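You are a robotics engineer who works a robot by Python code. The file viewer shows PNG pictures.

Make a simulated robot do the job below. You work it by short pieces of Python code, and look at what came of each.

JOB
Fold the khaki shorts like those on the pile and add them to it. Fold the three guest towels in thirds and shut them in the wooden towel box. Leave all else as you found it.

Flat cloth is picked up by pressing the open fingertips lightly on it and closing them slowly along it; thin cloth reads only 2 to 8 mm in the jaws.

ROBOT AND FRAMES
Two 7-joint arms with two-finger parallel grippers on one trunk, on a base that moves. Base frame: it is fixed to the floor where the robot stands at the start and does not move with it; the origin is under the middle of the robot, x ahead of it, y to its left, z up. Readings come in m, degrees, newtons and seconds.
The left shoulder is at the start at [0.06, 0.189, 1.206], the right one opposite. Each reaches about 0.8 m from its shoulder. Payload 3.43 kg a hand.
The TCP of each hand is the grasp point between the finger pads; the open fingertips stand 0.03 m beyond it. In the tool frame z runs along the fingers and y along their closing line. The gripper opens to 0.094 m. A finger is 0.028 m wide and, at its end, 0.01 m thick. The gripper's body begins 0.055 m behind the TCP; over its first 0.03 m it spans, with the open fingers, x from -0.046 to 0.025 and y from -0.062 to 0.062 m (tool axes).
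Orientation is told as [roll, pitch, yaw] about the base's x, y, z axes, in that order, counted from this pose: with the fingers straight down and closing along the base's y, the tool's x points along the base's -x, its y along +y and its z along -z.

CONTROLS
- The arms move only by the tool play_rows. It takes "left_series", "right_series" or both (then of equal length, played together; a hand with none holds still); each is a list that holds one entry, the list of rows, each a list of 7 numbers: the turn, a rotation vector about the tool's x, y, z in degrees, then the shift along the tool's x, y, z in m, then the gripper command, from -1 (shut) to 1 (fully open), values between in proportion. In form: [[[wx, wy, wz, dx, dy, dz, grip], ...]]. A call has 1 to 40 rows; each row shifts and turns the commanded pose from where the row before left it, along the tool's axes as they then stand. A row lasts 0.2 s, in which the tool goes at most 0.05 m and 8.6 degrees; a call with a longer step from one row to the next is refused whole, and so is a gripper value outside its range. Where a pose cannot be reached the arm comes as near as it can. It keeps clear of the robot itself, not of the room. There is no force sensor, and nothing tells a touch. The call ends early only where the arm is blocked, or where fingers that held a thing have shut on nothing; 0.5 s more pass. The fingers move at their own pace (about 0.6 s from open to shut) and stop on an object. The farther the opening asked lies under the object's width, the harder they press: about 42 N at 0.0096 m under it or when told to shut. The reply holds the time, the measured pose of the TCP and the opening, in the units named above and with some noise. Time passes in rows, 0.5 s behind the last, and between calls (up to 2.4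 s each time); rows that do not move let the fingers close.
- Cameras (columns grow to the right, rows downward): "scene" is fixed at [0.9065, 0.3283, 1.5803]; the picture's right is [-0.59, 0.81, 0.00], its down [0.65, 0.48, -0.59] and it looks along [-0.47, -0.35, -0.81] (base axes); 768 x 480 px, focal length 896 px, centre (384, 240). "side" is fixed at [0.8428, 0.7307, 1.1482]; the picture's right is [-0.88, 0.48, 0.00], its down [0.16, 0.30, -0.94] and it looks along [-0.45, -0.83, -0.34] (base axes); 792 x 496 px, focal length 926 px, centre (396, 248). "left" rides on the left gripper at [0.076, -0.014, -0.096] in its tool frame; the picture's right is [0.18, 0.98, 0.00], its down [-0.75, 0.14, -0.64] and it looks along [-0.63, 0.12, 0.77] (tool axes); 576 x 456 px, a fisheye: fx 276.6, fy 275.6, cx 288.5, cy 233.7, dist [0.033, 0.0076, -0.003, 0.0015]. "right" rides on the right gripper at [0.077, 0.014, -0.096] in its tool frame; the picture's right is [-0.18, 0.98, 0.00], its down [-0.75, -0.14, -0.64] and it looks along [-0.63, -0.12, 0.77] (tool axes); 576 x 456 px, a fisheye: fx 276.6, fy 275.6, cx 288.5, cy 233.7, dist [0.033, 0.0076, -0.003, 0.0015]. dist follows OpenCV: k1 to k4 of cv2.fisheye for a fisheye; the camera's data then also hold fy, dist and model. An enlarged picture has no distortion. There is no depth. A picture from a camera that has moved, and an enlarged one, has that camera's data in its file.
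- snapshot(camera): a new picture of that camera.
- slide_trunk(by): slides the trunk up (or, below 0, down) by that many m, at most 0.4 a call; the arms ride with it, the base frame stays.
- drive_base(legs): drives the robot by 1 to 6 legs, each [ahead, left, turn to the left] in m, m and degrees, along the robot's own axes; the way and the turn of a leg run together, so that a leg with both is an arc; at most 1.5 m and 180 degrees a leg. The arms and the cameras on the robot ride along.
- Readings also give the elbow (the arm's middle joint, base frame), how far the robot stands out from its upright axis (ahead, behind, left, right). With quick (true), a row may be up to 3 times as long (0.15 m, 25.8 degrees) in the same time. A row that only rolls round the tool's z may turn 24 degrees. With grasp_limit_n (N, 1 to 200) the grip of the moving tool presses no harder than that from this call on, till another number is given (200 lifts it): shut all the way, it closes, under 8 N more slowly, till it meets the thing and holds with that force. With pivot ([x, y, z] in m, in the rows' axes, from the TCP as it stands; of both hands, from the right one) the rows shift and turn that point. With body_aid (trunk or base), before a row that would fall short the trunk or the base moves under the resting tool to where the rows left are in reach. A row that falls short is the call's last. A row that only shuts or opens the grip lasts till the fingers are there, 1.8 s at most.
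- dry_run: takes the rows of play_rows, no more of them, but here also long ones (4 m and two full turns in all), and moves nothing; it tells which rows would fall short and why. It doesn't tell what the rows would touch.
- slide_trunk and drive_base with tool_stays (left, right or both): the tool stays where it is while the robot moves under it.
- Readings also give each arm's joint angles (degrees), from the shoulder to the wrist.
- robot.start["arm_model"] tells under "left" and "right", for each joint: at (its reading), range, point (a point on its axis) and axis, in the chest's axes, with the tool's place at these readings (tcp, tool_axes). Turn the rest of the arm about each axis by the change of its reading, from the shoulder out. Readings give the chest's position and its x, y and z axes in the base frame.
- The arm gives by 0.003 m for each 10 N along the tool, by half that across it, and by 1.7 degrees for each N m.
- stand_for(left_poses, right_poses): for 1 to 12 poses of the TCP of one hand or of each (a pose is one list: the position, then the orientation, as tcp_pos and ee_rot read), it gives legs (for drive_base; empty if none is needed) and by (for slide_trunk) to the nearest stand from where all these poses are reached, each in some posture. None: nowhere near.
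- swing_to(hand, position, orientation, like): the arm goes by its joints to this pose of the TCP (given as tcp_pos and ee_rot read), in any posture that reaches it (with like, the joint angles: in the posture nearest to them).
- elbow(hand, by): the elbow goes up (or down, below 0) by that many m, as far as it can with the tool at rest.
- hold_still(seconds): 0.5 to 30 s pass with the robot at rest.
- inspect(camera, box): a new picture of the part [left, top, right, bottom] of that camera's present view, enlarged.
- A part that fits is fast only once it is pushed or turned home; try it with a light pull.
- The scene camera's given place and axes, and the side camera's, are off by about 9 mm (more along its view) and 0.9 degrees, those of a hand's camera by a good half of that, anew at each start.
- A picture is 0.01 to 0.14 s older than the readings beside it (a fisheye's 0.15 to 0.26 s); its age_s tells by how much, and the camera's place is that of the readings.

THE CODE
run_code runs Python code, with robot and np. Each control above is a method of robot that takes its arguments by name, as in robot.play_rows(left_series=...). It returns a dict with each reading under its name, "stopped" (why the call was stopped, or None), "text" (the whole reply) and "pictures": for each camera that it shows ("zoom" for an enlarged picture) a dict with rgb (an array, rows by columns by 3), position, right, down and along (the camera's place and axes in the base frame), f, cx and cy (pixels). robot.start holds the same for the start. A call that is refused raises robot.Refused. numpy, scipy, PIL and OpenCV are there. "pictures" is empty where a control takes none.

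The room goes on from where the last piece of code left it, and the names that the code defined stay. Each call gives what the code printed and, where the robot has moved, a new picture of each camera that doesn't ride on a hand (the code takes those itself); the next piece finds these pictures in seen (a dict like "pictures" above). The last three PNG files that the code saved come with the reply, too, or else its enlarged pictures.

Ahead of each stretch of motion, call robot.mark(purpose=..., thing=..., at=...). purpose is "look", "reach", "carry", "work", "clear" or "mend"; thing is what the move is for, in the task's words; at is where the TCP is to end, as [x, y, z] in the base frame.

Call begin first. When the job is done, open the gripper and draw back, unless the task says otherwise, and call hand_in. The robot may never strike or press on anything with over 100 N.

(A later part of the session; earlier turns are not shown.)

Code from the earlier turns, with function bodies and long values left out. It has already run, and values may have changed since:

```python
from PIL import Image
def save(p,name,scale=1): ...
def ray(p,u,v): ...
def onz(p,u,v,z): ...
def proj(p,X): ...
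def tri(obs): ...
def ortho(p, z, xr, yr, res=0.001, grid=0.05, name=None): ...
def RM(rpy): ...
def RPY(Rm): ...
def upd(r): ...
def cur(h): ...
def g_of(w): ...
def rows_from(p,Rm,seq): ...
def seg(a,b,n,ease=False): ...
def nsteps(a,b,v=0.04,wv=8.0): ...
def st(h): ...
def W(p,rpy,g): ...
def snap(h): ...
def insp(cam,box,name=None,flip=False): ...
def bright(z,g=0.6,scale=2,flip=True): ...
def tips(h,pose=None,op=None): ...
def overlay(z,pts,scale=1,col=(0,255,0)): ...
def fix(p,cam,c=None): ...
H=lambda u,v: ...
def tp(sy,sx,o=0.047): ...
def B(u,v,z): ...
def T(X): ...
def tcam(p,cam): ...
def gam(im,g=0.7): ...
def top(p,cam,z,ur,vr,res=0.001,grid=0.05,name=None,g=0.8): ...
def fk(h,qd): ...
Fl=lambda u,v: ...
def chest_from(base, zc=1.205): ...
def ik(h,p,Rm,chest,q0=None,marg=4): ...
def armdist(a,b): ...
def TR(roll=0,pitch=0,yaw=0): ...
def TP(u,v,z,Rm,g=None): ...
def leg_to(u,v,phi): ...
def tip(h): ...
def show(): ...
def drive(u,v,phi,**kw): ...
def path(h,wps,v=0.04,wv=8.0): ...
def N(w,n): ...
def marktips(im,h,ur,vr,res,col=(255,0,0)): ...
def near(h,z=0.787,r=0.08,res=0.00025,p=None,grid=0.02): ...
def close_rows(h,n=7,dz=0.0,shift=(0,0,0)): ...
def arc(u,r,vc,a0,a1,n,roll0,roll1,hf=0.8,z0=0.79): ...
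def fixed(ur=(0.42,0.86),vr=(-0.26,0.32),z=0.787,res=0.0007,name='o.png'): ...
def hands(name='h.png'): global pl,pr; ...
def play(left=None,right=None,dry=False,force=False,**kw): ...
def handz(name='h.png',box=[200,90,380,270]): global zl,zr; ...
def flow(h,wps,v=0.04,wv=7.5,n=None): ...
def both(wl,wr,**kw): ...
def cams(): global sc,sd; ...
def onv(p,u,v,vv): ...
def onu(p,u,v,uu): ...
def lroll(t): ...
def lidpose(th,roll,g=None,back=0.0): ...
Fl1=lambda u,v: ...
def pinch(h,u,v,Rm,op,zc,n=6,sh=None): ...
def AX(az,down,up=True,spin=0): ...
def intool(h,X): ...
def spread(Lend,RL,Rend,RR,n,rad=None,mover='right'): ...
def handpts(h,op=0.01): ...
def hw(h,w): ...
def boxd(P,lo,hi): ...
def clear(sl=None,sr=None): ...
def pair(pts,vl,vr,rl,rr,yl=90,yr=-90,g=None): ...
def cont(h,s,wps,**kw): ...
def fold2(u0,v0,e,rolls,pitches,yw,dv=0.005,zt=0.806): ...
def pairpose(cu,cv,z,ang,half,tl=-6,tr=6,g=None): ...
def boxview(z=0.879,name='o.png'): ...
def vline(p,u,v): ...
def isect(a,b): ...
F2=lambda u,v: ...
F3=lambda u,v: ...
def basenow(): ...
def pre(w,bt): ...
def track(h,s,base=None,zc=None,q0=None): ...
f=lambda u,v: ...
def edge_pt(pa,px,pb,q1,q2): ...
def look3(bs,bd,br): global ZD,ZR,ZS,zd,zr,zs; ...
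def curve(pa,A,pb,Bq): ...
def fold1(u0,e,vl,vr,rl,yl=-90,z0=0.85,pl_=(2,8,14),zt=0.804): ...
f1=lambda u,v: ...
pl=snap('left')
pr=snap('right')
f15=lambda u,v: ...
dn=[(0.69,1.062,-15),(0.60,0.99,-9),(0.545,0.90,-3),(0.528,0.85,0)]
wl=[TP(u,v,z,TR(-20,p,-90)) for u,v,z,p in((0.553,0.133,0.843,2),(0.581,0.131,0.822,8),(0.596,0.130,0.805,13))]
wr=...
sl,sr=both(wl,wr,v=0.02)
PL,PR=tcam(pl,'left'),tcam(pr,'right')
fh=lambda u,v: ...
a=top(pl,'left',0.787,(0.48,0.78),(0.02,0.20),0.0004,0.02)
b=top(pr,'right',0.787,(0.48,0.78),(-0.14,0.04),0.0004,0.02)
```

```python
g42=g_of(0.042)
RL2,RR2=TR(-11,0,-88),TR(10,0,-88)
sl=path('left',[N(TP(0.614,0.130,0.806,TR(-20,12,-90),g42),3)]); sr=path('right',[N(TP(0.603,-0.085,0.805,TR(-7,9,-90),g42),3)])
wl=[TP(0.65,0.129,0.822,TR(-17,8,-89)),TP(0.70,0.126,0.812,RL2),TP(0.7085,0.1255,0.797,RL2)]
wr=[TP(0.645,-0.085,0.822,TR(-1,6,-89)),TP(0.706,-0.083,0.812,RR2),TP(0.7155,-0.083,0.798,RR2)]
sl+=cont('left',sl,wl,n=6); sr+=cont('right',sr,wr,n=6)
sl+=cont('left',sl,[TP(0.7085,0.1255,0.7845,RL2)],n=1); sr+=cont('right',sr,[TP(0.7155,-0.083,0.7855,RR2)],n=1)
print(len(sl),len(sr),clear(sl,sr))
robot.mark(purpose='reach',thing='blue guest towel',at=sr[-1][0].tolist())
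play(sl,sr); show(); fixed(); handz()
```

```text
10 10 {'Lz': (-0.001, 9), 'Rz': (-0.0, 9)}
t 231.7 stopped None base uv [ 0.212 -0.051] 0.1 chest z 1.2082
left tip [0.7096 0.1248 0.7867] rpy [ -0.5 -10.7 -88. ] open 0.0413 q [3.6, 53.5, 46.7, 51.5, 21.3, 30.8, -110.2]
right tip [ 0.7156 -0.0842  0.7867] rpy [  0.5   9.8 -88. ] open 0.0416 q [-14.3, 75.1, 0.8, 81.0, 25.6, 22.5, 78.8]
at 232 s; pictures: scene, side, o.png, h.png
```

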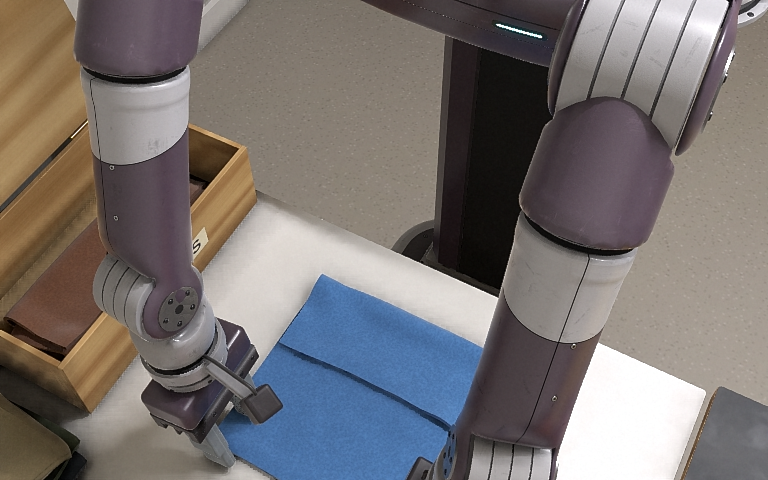

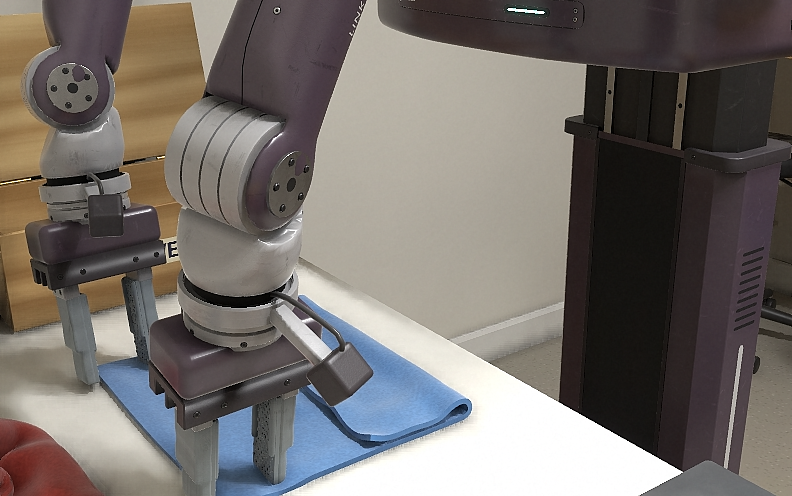

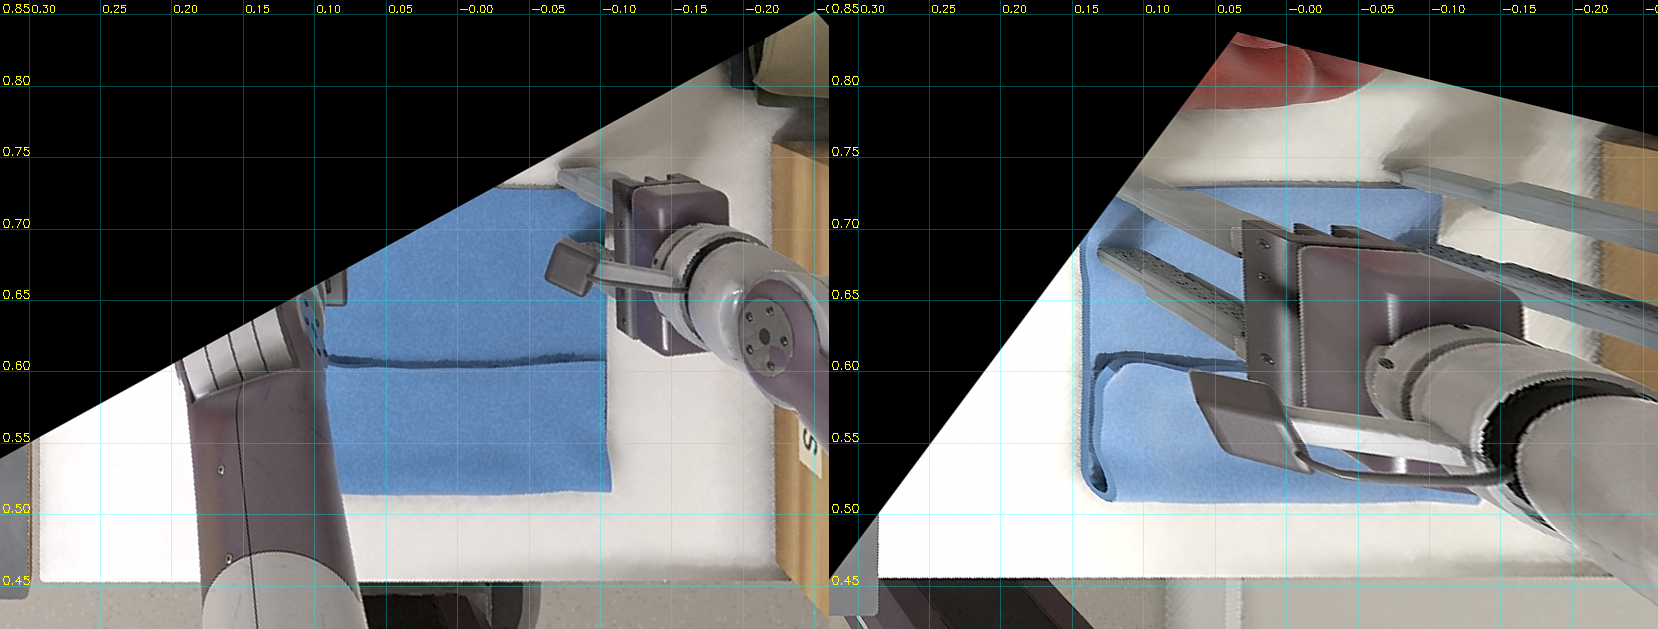

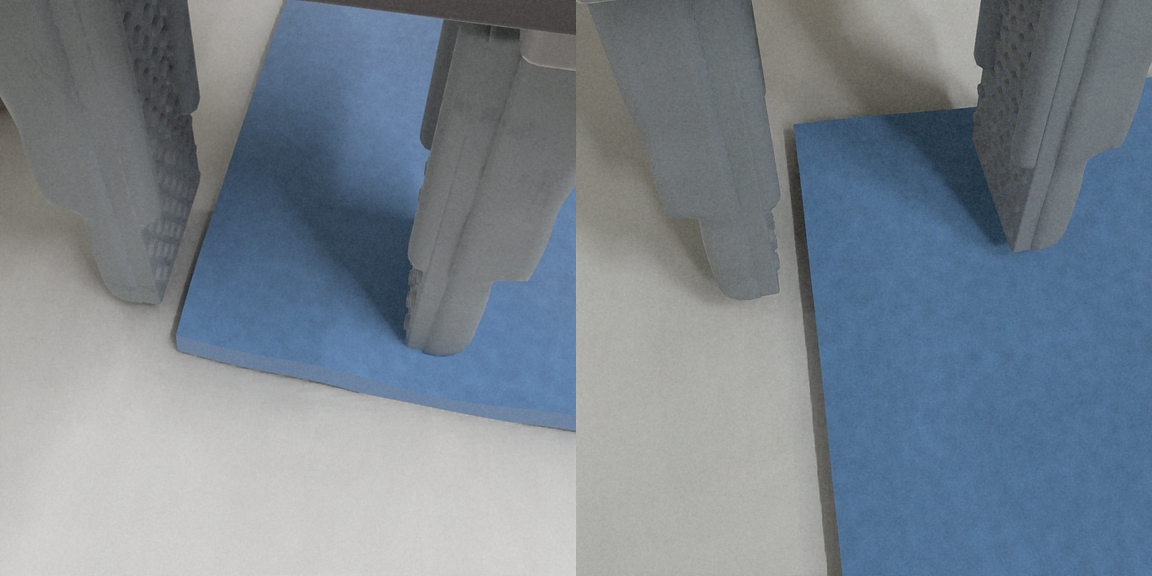

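```python
zd=insp('side',[290,350,490,475]); zl=insp('left',[60,60,230,230])
Image.fromarray(np.hstack([np.array(bright(zl,0.7,1))[:496],zd['rgb']])).save('h.png')
```

```text
at 232 s; pictures: h.png
```

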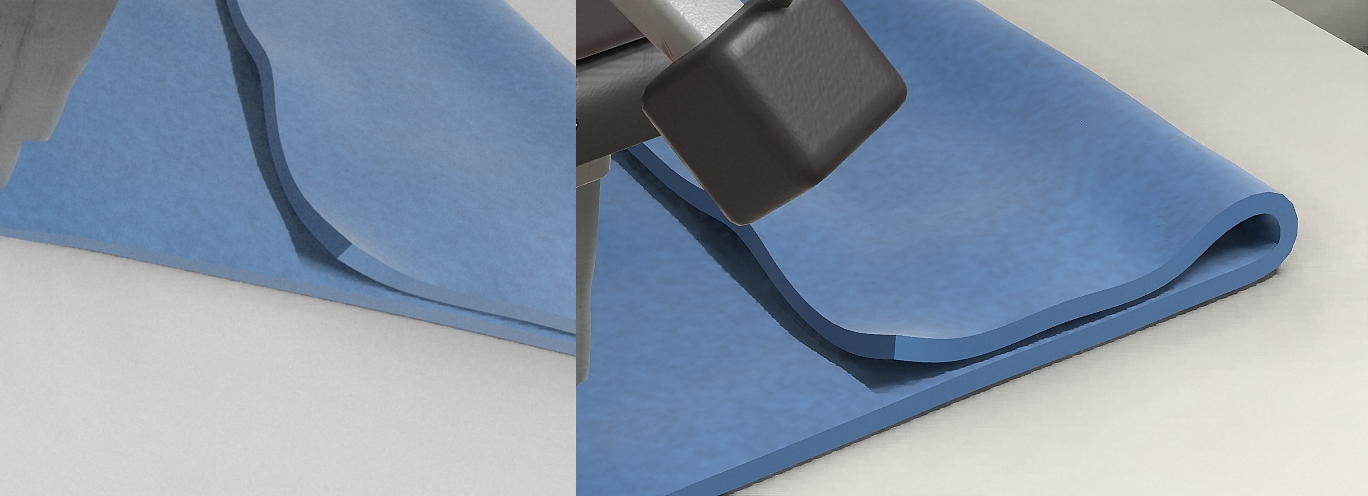

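```python
sl=close_rows('left',6,0.0,(-0.018,-0.0006,0))[:-1]; sr=close_rows('right',6,-0.0005,(-0.018,-0.0006,0))[:-1]
robot.mark(purpose='reach',thing='blue guest towel',at=sr[-1][0].tolist())
play(sl,sr); show(); handz()
tl_,tr_=T(sl[-1][0]+sl[-1][1][:,2]*.03),T(sr[-1][0]+sr[-1][1][:,2]*.03)
wl=fold2(tl_[0],tl_[1],0.545,(-12,-13,-14,-15),(0,-8,-18,-26),-88,dv=-0.005); wr=fold2(tr_[0],tr_[1],0.549,(11,13,16,18),(0,-6,-13,-20),-88,dv=-0.004)
sl,sr=both(wl,wr,v=0.022); print(len(sl),clear(sl,sr),play(sl,sr,dry=True))
print([x[0].tolist() for x in track('left',sl)][::3],[x[0].tolist() for x in track('right',sr)][::3])
```

```text
t 233.4 stopped None base uv [ 0.212 -0.051] 0.1 chest z 1.208
left tip [0.693  0.124  0.7872] rpy [ -0.3 -10.8 -87.9] open 0.0043 q [3.7, 49.7, 50.4, 54.5, 23.6, 27.9, -112.8]
right tip [ 0.6998 -0.0847  0.7866] rpy [  0.5  10.1 -88. ] open 0.0086 q [-14.6, 72.5, 3.1, 84.6, 30.3, 19.5, 74.1]
10 {'Lz': (0.015, 0), 'Rz': (0.015, 9)} left hand would fall short: row 6, 7, 8, 9, 10 (row 6: joint 3, 7 at its end (1 is at the shoulder); short by 0.004 m and 1.0 degrees; another posture of the arm reaches the last pose; with body_aid the robot looks for a place from which the rows are in reach)
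[[5.0, 48.0, 51.0, 56.0, 25.0, 29.0, -115.0], [6.0, 21.0, 75.0, 62.0, 46.0, 20.0, -136.0], [8.0, 3.0, 91.0, 71.0, 77.0, 15.0, -168.0], [8.0, 10.0, 91.0, 70.0, 77.0, 14.0, -168.0]] [[-15.0, 70.0, 3.0, 86.0, 32.0, 20.0, 73.0], [-16.0, 41.0, 38.0, 86.0, 68.0, 12.0, 38.0], [-19.0, 6.0, 91.0, 68.0, 110.0, 11.0, 1.0], [-22.0, 14.0, 91.0, 75.0, 160.0, 27.0, -47.0]]
at 233 s; pictures: scene, side, h.png
```

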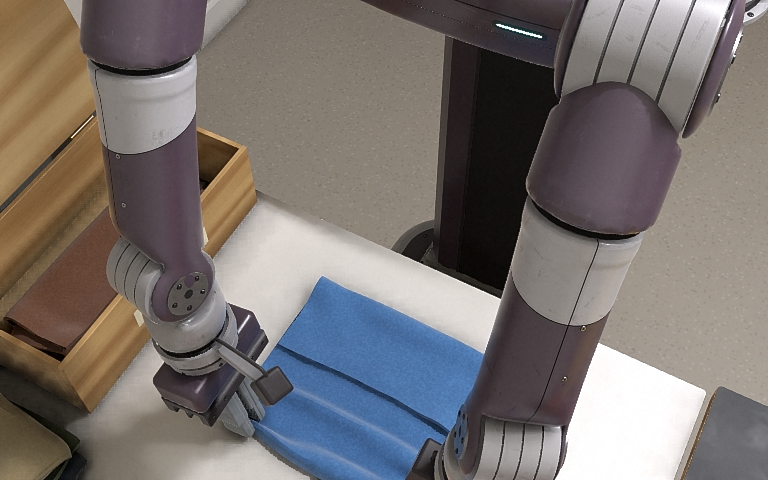

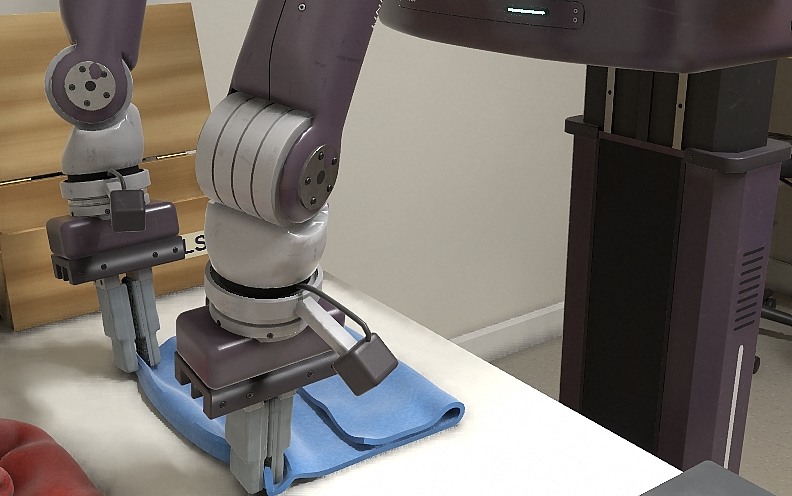

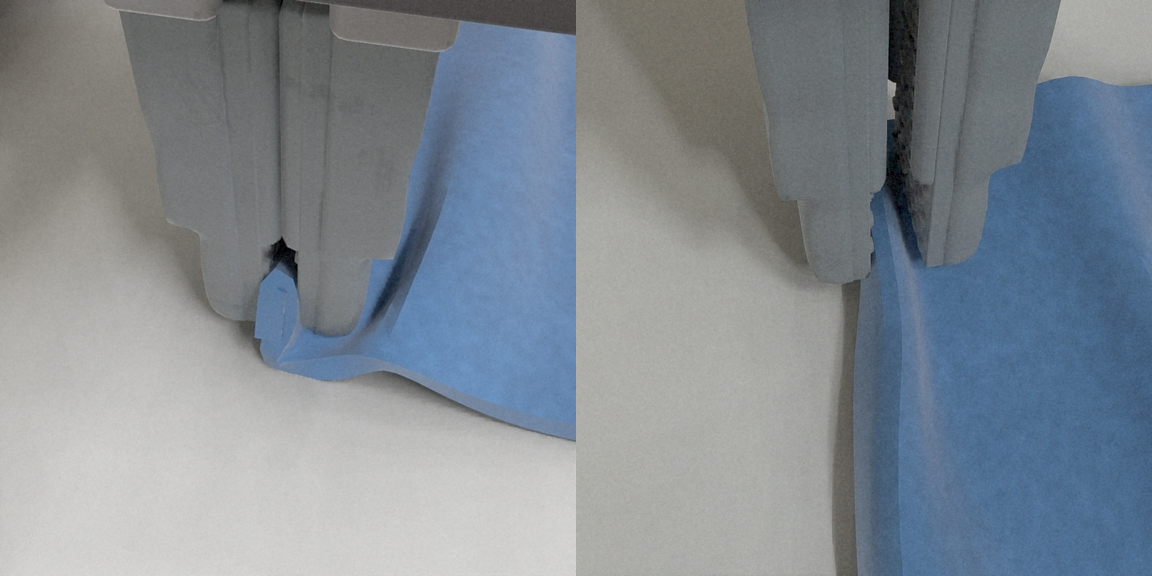

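```python
g34=g_of(0.034)
def f2(lr,lp,rr,rp,el=0.545,er=0.549):
    wl=fold2(tl_[0],tl_[1],el,lr,lp,-88,dv=-0.005); wr=fold2(tr_[0],tr_[1],er,rr,rp,-88,dv=-0.004)
    return both(wl,wr,v=0.022)
for lr,lp in(((-10,-8,-6,-5),(0,-6,-12,-18)),((-10,-7,-3,0),(0,-8,-16,-24)),((-10,-9,-8,-8),(0,-4,-8,-10)),((-10,-5,0,3),(0,-8,-16,-24))):
    sl,sr=f2(lr,lp,(11,13,15,16),(0,-5,-11,-16))
    a=cont('left',sl,[TP(0.51,0.119,0.81,TR(lr[-1],lp[-1],-88),g34)],n=3); b=cont('right',sr,[TP(0.514,-0.088,0.81,TR(16,-16,-88),g34)],n=3)
    print(lr,lp,clear(sl+a,sr+b),play(sl+a,sr+b,dry=True)[:130]); print([x[0][2:].tolist() for x in track('left',sl+a)][::3])
print([x[0][2:].tolist() for x in track('right',sr+b)][::3])
```

```text
(-10, -8, -6, -5) (0, -6, -12, -18) {'Lz': (0.015, 0), 'Rz': (0.016, 12)} left hand would fall short: row 8, 9, 10, 12 (row 8: joint 3, 7 at its end (1 is at the shoulder); short by 0.012 m and 1.0 degree
[[50.0, 56.0, 22.0, 28.0, -111.0], [65.0, 69.0, 31.0, 16.0, -120.0], [91.0, 73.0, 79.0, 6.0, -167.0], [91.0, 72.0, 82.0, 4.0, -168.0], [91.0, 79.0, 82.0, 3.0, -168.0]]
(-10, -7, -3, 0) (0, -8, -16, -24) {'Lz': (0.015, 0), 'Rz': (0.016, 12)} left hand would fall short: row 7, 8, 9, 10, 12 (row 7: joint 3 at its end (1 is at the shoulder); short by 0.018 m and 2.0 degree
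[[50.0, 56.0, 22.0, 28.0, -111.0], [68.0, 69.0, 32.0, 13.0, -121.0], [91.0, 73.0, 83.0, 1.0, -168.0], [91.0, 84.0, 4.0, -31.0, -87.0], [91.0, 92.0, 5.0, -38.0, -85.0]]
(-10, -9, -8, -8) (0, -4, -8, -10) {'Lz': (0.015, 0), 'Rz': (0.016, 12)} left hand would fall short: row 10, 11, 12, 13 (row 10: joint 3, 7 at its end (1 is at the shoulder); short by 0.014 m and 1.0 deg
[[50.0, 56.0, 22.0, 28.0, -111.0], [62.0, 69.0, 29.0, 19.0, -118.0], [87.0, 70.0, 44.0, 12.0, -134.0], [91.0, 71.0, 78.0, 8.0, -168.0], [91.0, 78.0, 78.0, 8.0, -168.0]]
(-10, -5, 0, 3) (0, -8, -16, -24) {'Lz': (0.015, 0), 'Rz': (0.016, 12)} every row is in reach
[[50.0, 56.0, 22.0, 28.0, -111.0], [64.0, 73.0, 26.0, 10.0, -114.0], [91.0, 77.0, 16.0, -7.0, -100.0], [91.0, 84.0, 12.0, -31.0, -92.0], [91.0, 91.0, 12.0, -38.0, -88.0]]
[[3.0, 86.0, 32.0, 20.0, 73.0], [31.0, 89.0, 65.0, 12.0, 41.0], [87.0, 68.0, 91.0, 10.0, 19.0], [91.0, 73.0, 156.0, 19.0, -42.0], [91.0, 81.0, 160.0, 24.0, -45.0]]
at 233 s; pictures: scene, side
```

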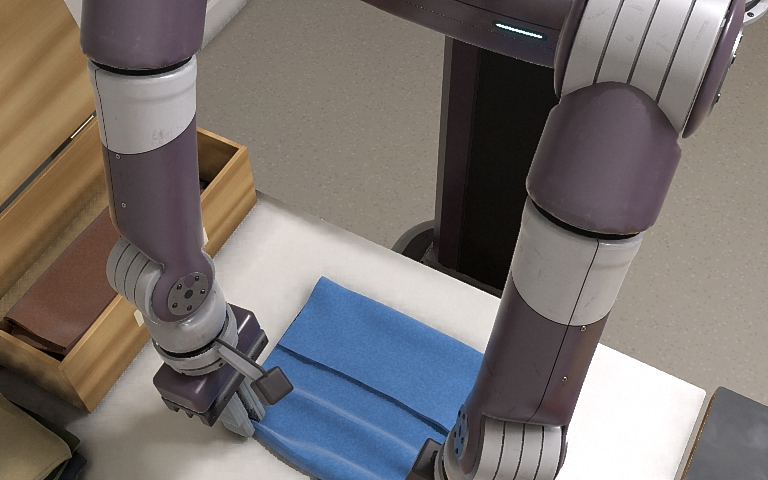

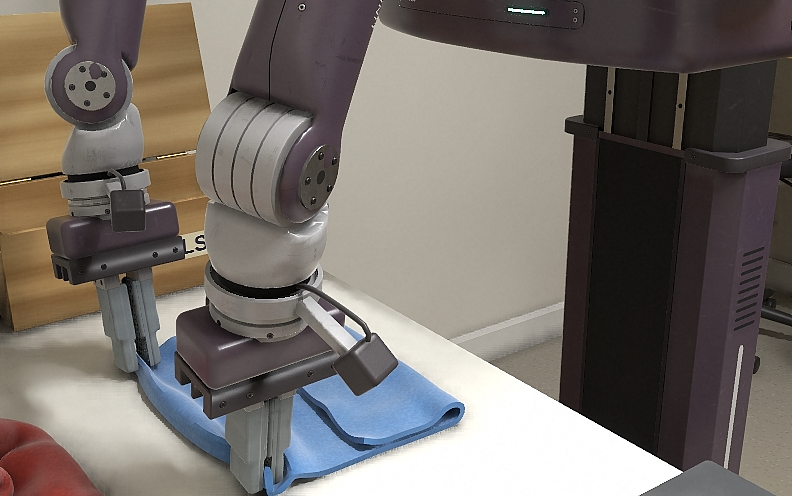

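```python
g58=g_of(0.058)
def rest(sl,sr,lr,lp,rr,rp,uc=0.57):
    sl=sl+cont('left',sl,[TP(0.51,0.119,0.81,TR(lr,lp,-88),g34)],n=3); sr=sr+cont('right',sr,[TP(0.514,-0.088,0.81,TR(rr,rp,-88),g34)],n=3)
    wl=[TP(0.50,0.12,0.835,TR(lr,lp*.8,-80)),TP(uc,0.121,0.82,TR(-3,0,-10),g58),TP(uc,0.121,0.80,TR(-6,0,2))]
    wr=[TP(0.505,-0.088,0.835,TR(rr,rp*.8,-80)),TP(uc,-0.081,0.82,TR(7,0,-10),g58),TP(uc,-0.081,0.80,TR(6,0,2))]
    n=max(len(cont('left',sl,wl)),len(cont('right',sr,wr)))
    return sl+cont('left',sl,wl,n=n),sr+cont('right',sr,wr,n=n)
for lr,lp,rr,rp in(((-10,-4,2,4),(0,-8,-16,-24),(11,13,15,16),(0,-5,-11,-16)),((-10,-4,2,4),(0,-8,-16,-24),(9,4,0,-1),(0,-8,-16,-22)),((-10,-5,0,3),(0,-8,-16,-22),(9,6,3,2),(0,-8,-16,-22))):
    sl,sr=f2(lr,lp,rr,rp); a,b=rest(sl,sr,lr[-1],lp[-1],rr[-1],rp[-1])
    print(len(a),clear(a,b),play(a,b,dry=True)[:230]); print([x[0][2:].tolist() for x in track('left',a)][::4]); print([x[0][2:].tolist() for x in track('right',b)][::4])
```

```text
26 {'Lz': (0.013, 25), 'Rz': (0.013, 25)} every row is in reach
[[50.0, 56.0, 22.0, 28.0, -111.0], [68.0, 79.0, 23.0, 1.0, -108.0], [89.0, 85.0, 16.0, -25.0, -95.0], [91.0, 91.0, 14.0, -37.0, -89.0], [83.0, 96.0, 21.0, -20.0, -73.0], [64.0, 91.0, 38.0, -3.0, -65.0], [53.0, 89.0, 50.0, 6.0, -54.0]]
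[[3.0, 86.0, 32.0, 20.0, 73.0], [54.0, 81.0, 77.0, 11.0, 30.0], [91.0, 72.0, 144.0, 15.0, -31.0], [91.0, 81.0, 160.0, 24.0, -45.0], [81.0, 87.0, 141.0, 16.0, -53.0], [52.0, 92.0, 109.0, 10.0, -54.0], [31.0, 98.0, 86.0, 6.0, -58.0]]
26 {'hands': (0.029, 15), 'Lz': (0.013, 25), 'Rz': (0.013, 25)} every row is in reach
[[50.0, 56.0, 22.0, 28.0, -111.0], [68.0, 79.0, 23.0, 1.0, -108.0], [89.0, 85.0, 16.0, -25.0, -95.0], [91.0, 91.0, 14.0, -37.0, -89.0], [83.0, 96.0, 21.0, -20.0, -73.0], [64.0, 91.0, 38.0, -3.0, -65.0], [53.0, 89.0, 50.0, 6.0, -54.0]]
[[2.0, 86.0, 26.0, 20.0, 79.0], [3.0, 115.0, 27.0, -8.0, 86.0], [13.0, 124.0, 24.0, -33.0, 103.0], [18.0, 126.0, 24.0, -42.0, 112.0], [15.0, 130.0, 12.0, -33.0, 89.0], [9.0, 122.0, -12.0, -17.0, 70.0], [-2.0, 119.0, -54.0, -7.0, 82.0]]
26 {'hands': (0.037, 15), 'Lz': (0.013, 25), 'Rz': (0.013, 25)} every row is in reach
[[50.0, 56.0, 22.0, 28.0, -111.0], [75.0, 73.0, 29.0, 5.0, -116.0], [91.0, 82.0, 13.0, -21.0, -94.0], [91.0, 91.0, 12.0, -34.0, -89.0], [83.0, 95.0, 19.0, -17.0, -73.0], [64.0, 91.0, 37.0, -2.0, -64.0], [54.0, 88.0, 49.0, 6.0, -53.0]]
[[2.0, 86.0, 26.0, 20.0, 79.0], [44.0, 89.0, 38.0, -1.0, 74.0], [70.0, 87.0, 29.0, -21.0, 94.0], [77.0, 89.0, 30.0, -28.0, 102.0], [71.0, 94.0, 14.0, -17.0, 85.0], [49.0, 96.0, -31.0, -9.0, 89.0], [17.0, 108.0, -69.0, -6.0, 96.0]]
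at 233 s; pictures: scene, side
```

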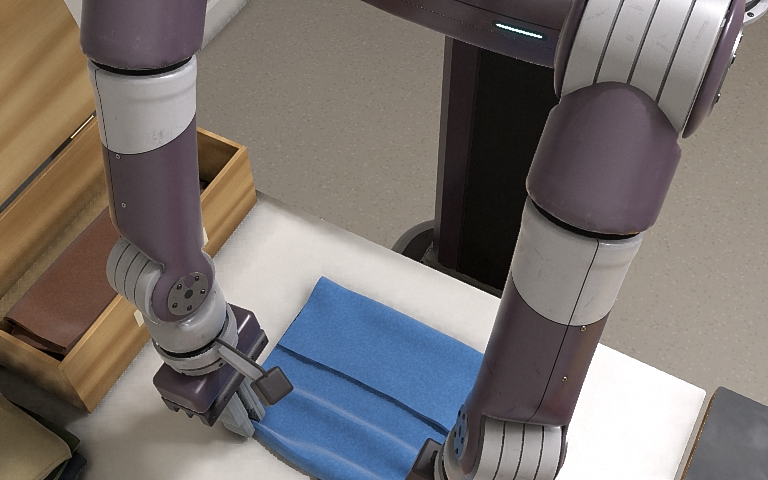

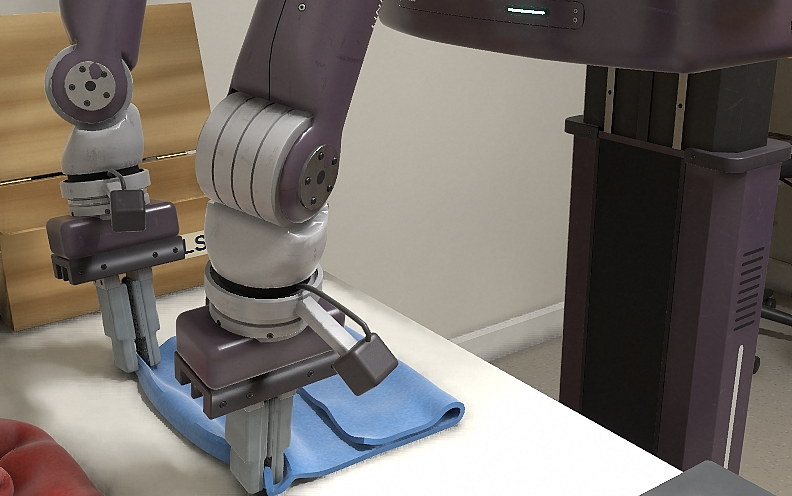

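```python
sl,sr=f2((-10,-4,2,4),(0,-8,-16,-24),(11,13,15,16),(0,-5,-11,-16),el=0.546,er=0.551)
robot.mark(purpose='work',thing='blue guest towel',at=sr[-1][0].tolist())
play(sl,sr); show(); fixed(); hands()
```

```text
t 236.6 stopped None base uv [ 0.212 -0.051] 0.1 chest z 1.2039
left tip [0.546  0.119  0.8061] rpy [ 23.8   3.4 -88.3] open 0.0041 q [-11.9, 14.7, 86.3, 88.0, 15.9, -32.6, -92.3]
right tip [ 0.5506 -0.0881  0.806 ] rpy [ 16.3  15.5 -88.1] open 0.0041 q [-22.0, 9.2, 94.2, 71.6, 151.9, 17.9, -39.2]
at 237 s; pictures: scene, side, o.png, h.png
```

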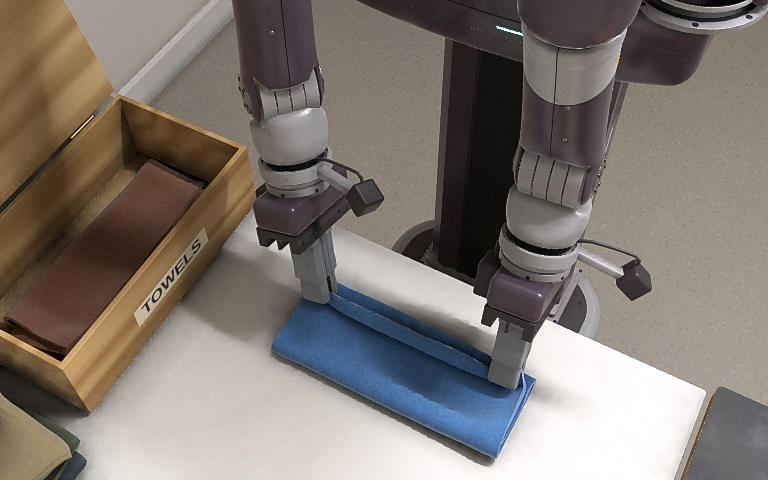

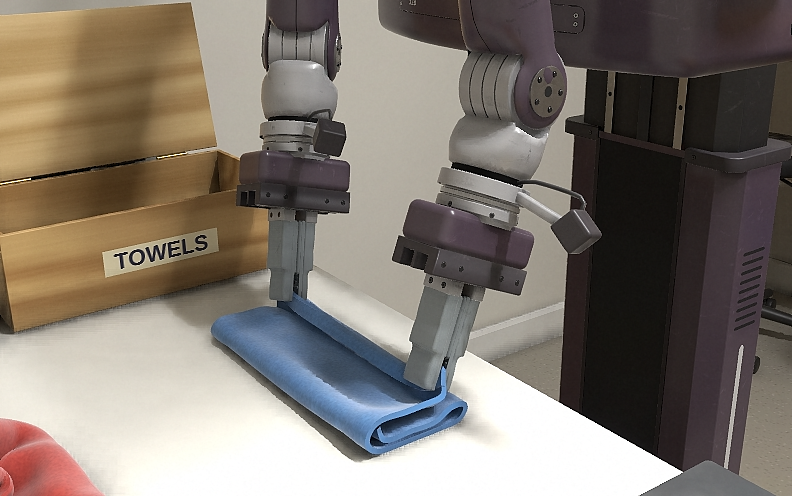

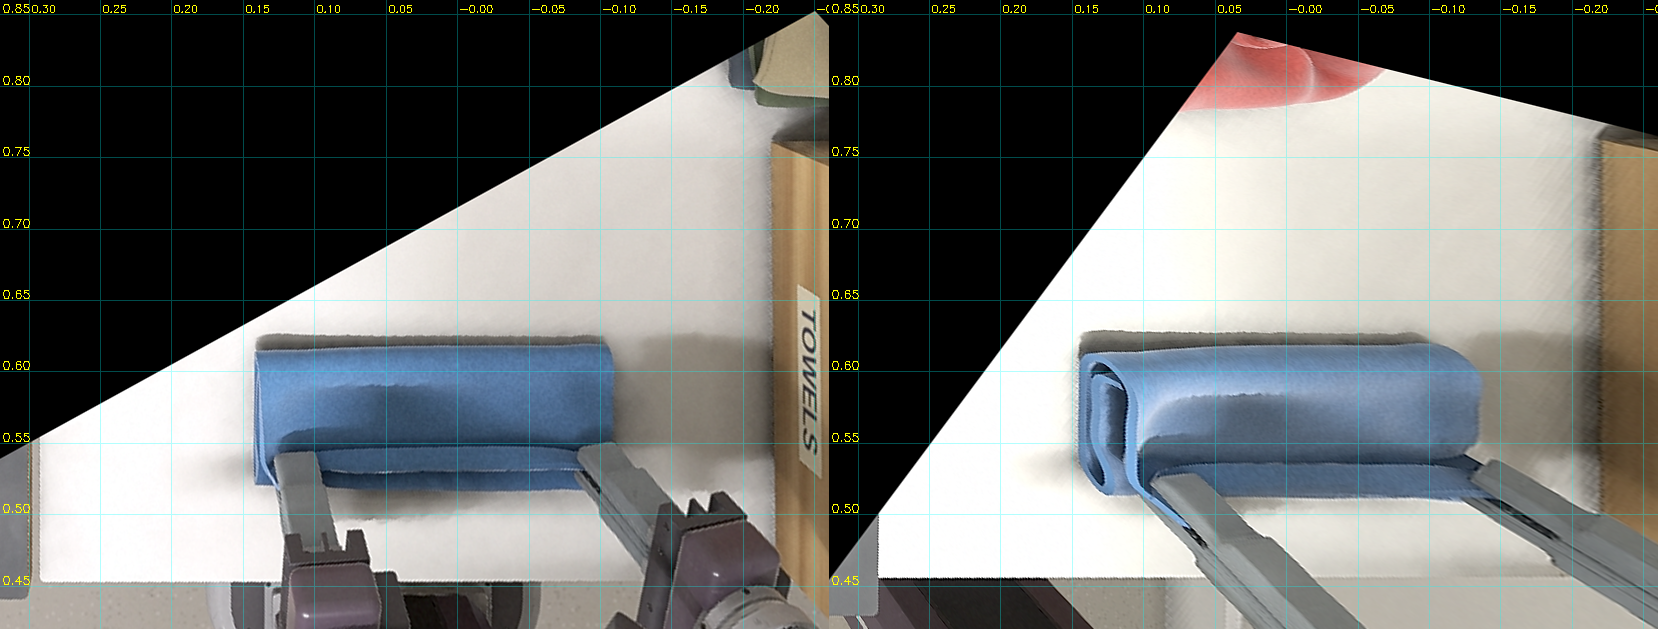

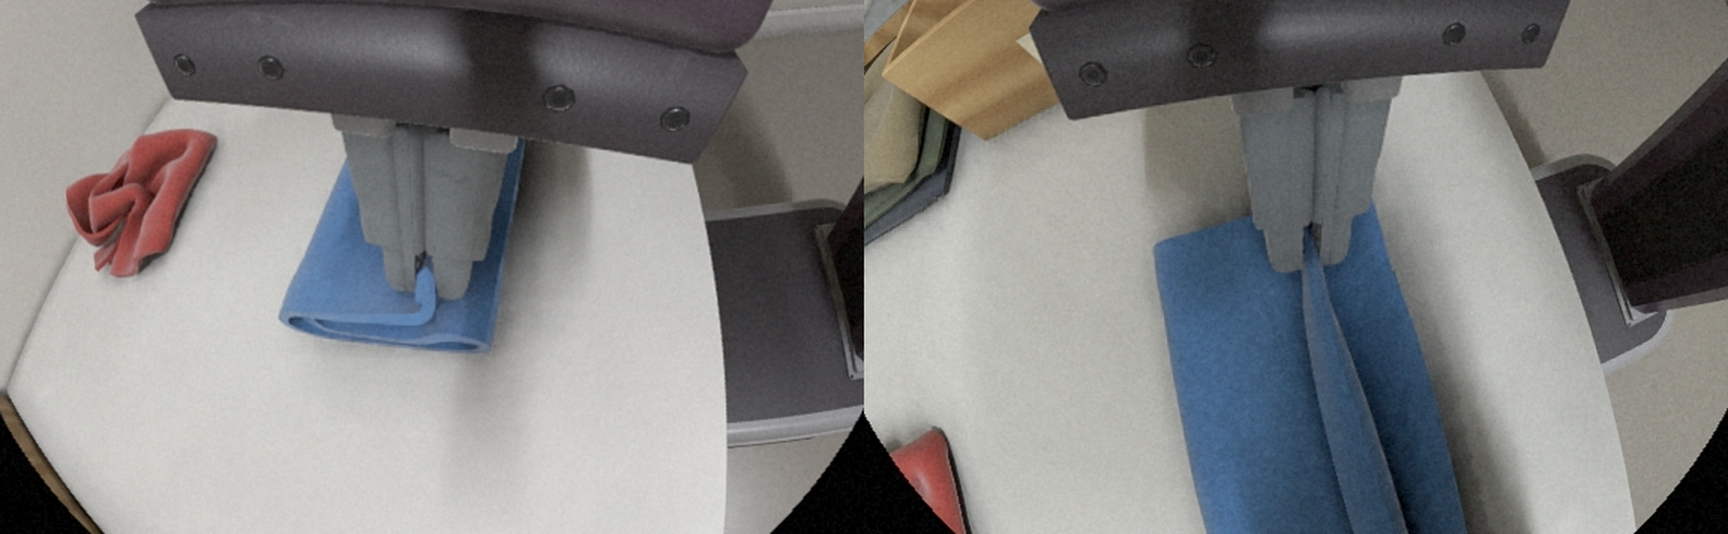

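```python
sl=flow('left',[TP(0.512,0.119,0.807,TR(4,-24,-88),g34)],n=3); sr=flow('right',[TP(0.517,-0.088,0.807,TR(16,-16,-88),g34)],n=3)
wl=[TP(0.503,0.12,0.835,TR(4,-19,-80)),TP(0.566,0.123,0.835,TR(-4,0,0),g58)]
wr=[TP(0.508,-0.088,0.835,TR(16,-13,-80)),TP(0.569,-0.084,0.835,TR(7,0,0),g58)]
n=max(len(cont('left',sl,wl,wv=8.3)),len(cont('right',sr,wr,wv=8.3)))
sl+=cont('left',sl,wl,n=n); sr+=cont('right',sr,wr,n=n)
print(len(sl),len(sr),clear(sl,sr))
robot.mark(purpose='reach',thing='blue guest towel',at=sr[-1][0].tolist())
play(sl,sr); show(); fixed(z=0.797); hands()
```

```text
16 16 {'Lz': (0.012, 2), 'Rz': (0.013, 2)}
t 240.4 stopped None base uv [ 0.212 -0.051] 0.1 chest z 1.2111
left tip [0.5664 0.1228 0.8356] rpy [-4.  0.  0.] open 0.0564 q [-0.5, 24.7, 60.0, 89.1, 32.5, 7.3, -31.9]
right tip [ 0.569  -0.0845  0.8352] rpy [ 7.   0.  -0.1] open 0.0578 q [-22.7, 41.0, 34.6, 100.6, 81.8, 6.5, -58.8]
at 240 s; pictures: scene, side, o.png, h.png
```

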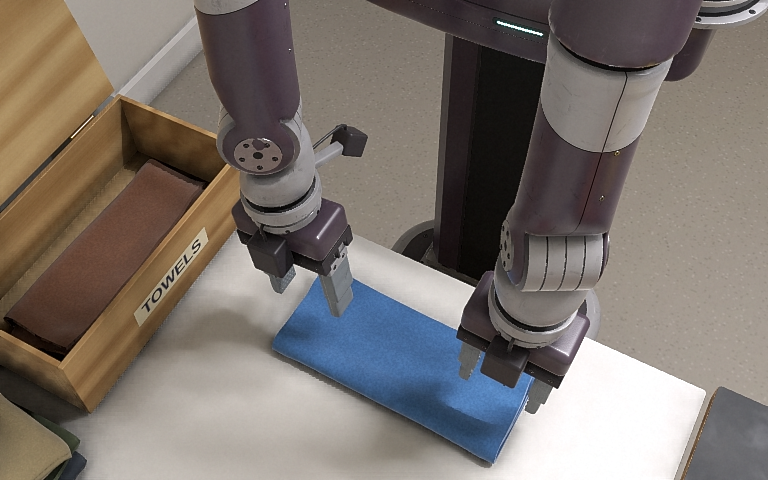

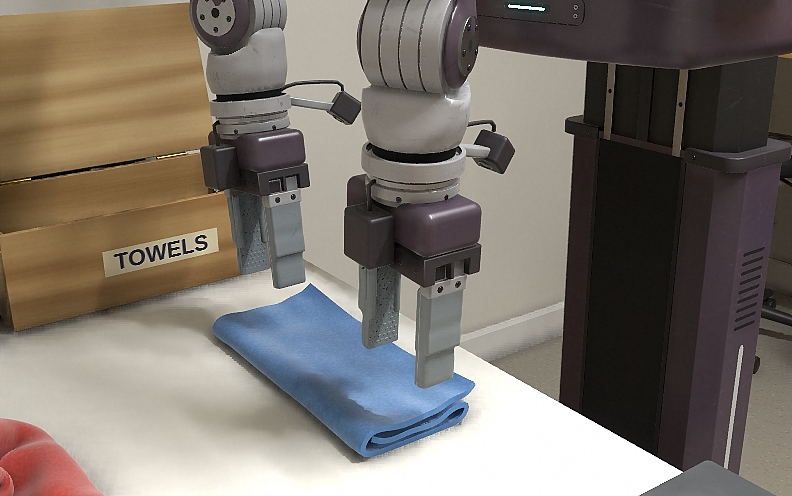

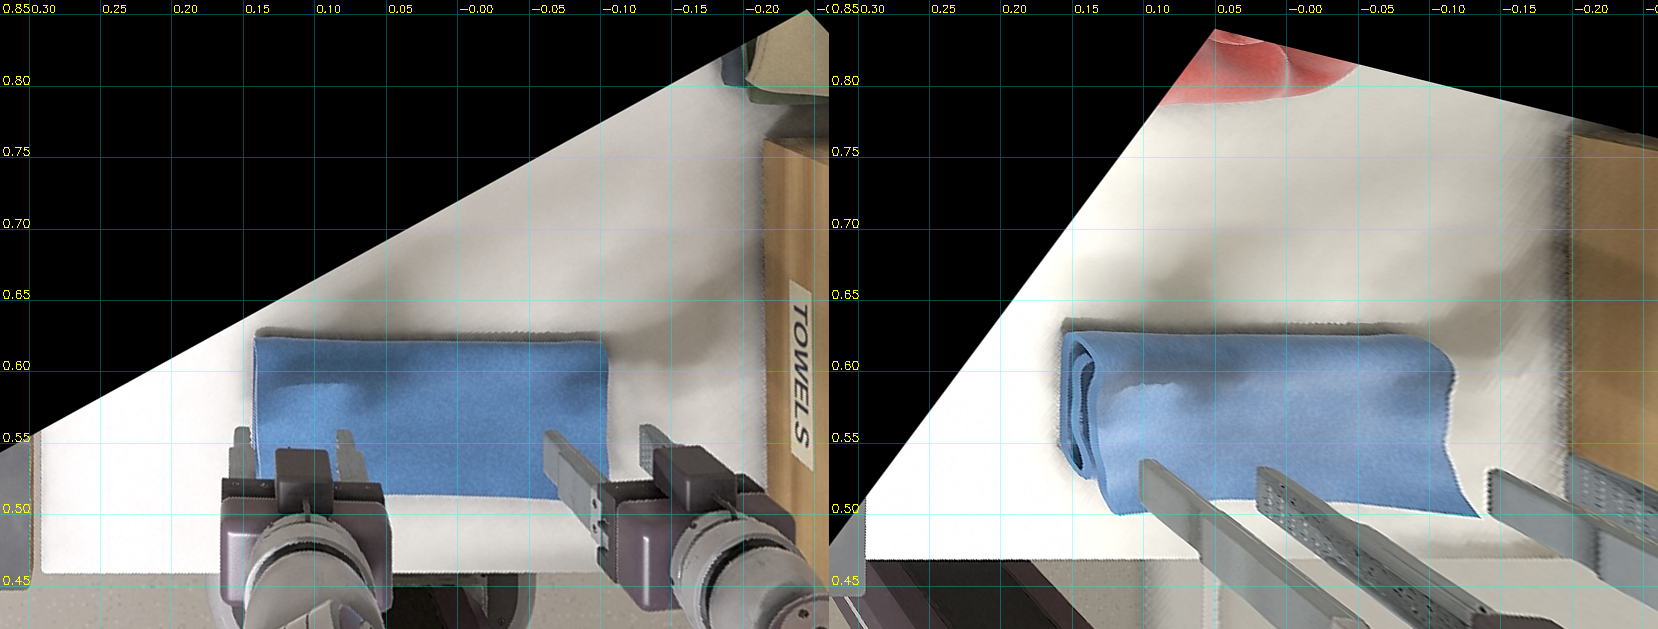

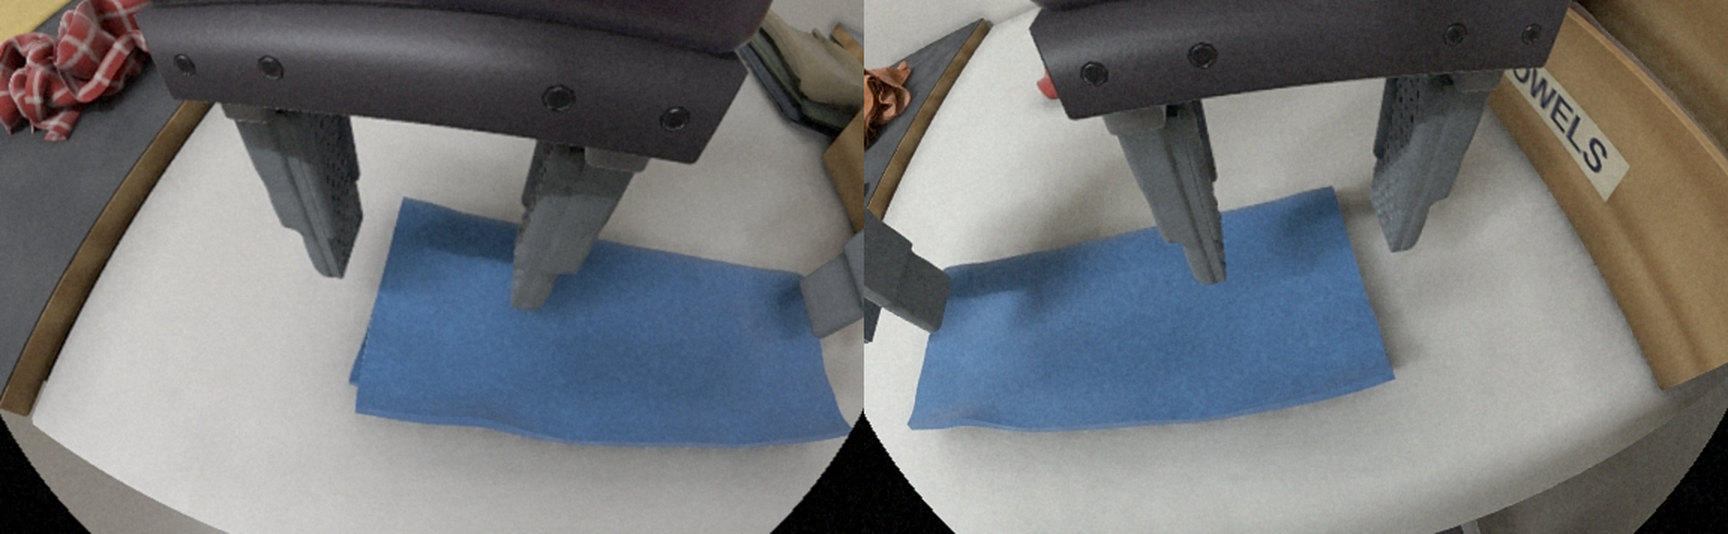

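```python
PL,PR=tcam(pl,'left'),tcam(pr,'right')
for p in((403,198),(374,310),(350,381),(357,412)): print('L',onz(PL,*fh(*p),0.797).round(4))
for p in((1333,187),(1362,290),(1394,378)): print('R',onz(PR,*fh(*p),0.797).round(4))
a=top(pl,'left',0.797,(0.48,0.66),(0.02,0.20),0.0004,0.02); b=top(pr,'right',0.797,(0.48,0.66),(-0.14,0.04),0.0004,0.02)
Image.fromarray(np.hstack([a,b])).save('o.png')
```

```text
L [0.6186 0.1435 0.797 ]
L [0.5581 0.1425 0.797 ]
L [0.5262 0.1444 0.797 ]
L [0.5149 0.1387 0.797 ]
R [ 0.6154 -0.1057  0.797 ]
R [ 0.5576 -0.1041  0.797 ]
R [ 0.5172 -0.1062  0.797 ]
at 240 s; pictures: o.png
```

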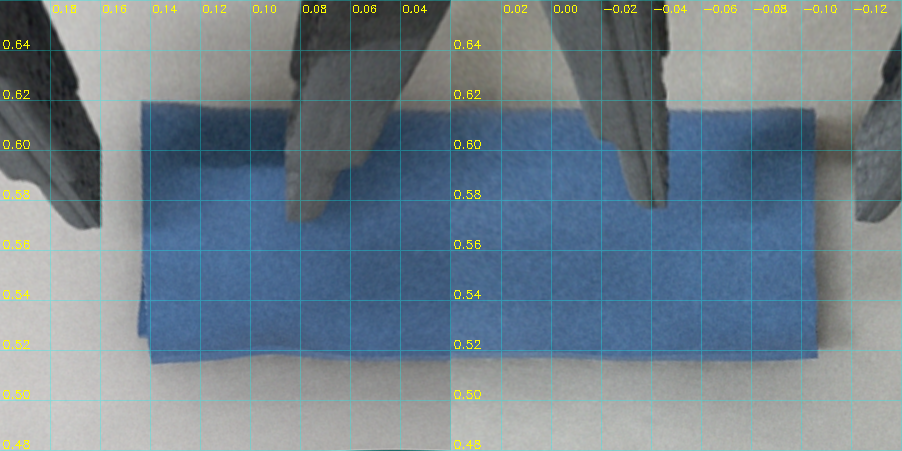

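```python
sl,sr=both([TP(0.568,0.122,0.80,TR(-6,0,0)),TP(0.568,0.122,0.7855,TR(-6,0,0))],[TP(0.568,-0.0835,0.80,TR(6,0,0)),TP(0.568,-0.0835,0.7865,TR(6,0,0))],v=0.014)
robot.mark(purpose='reach',thing='blue guest towel',at=sr[-1][0].tolist())
play(sl,sr); show(); handz()
```

```text
t 241.6 stopped None base uv [ 0.212 -0.051] 0.1 chest z 1.2112
left tip [0.5686 0.1215 0.7872] rpy [-6.1 -0.1  0. ] open 0.0564 q [1.0, 28.7, 72.7, 71.2, 39.7, 9.5, -40.3]
right tip [ 0.5675 -0.0836  0.7875] rpy [ 6.3  0.  -0.1] open 0.0578 q [-23.4, 44.8, 45.1, 87.0, 84.8, 5.8, -61.2]
at 242 s; pictures: scene, side, h.png
```

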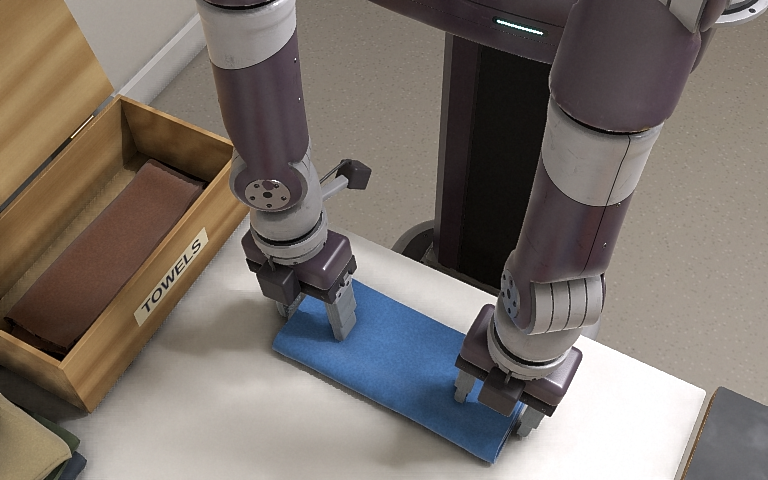

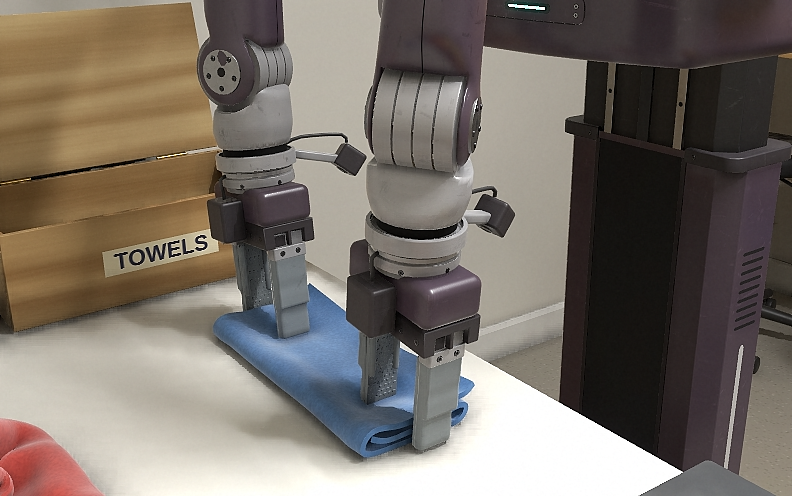

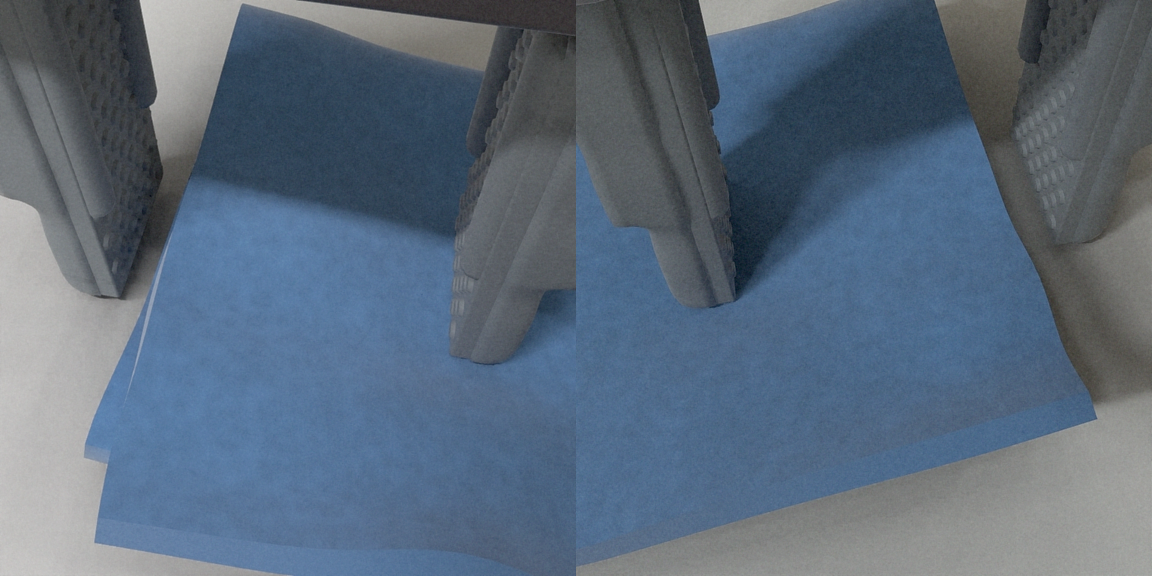

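```python
sl=close_rows('left',6,-0.001,(0,-0.021,0))[:-1]; sr=close_rows('right',6,-0.0015,(0,0.021,0))[:-1]
robot.mark(purpose='reach',thing='blue guest towel',at=sr[-1][0].tolist())
play(sl,sr); show(); handz()
```

```text
!! left off by [0.0009 0.0008 0.0043]
t 243.3 stopped None base uv [ 0.212 -0.051] 0.1 chest z 1.2111
left tip [0.5693 0.1018 0.7888] rpy [-5.9 -0.5  0. ] open 0.0097 q [-2.9, 28.4, 72.7, 71.4, 41.4, 8.9, -38.1]
right tip [ 0.5677 -0.0631  0.7887] rpy [ 5.8 -0.2  0.2] open 0.0116 q [-27.0, 48.4, 38.6, 89.7, 84.2, 5.2, -57.2]
at 243 s; pictures: scene, side, h.png
```

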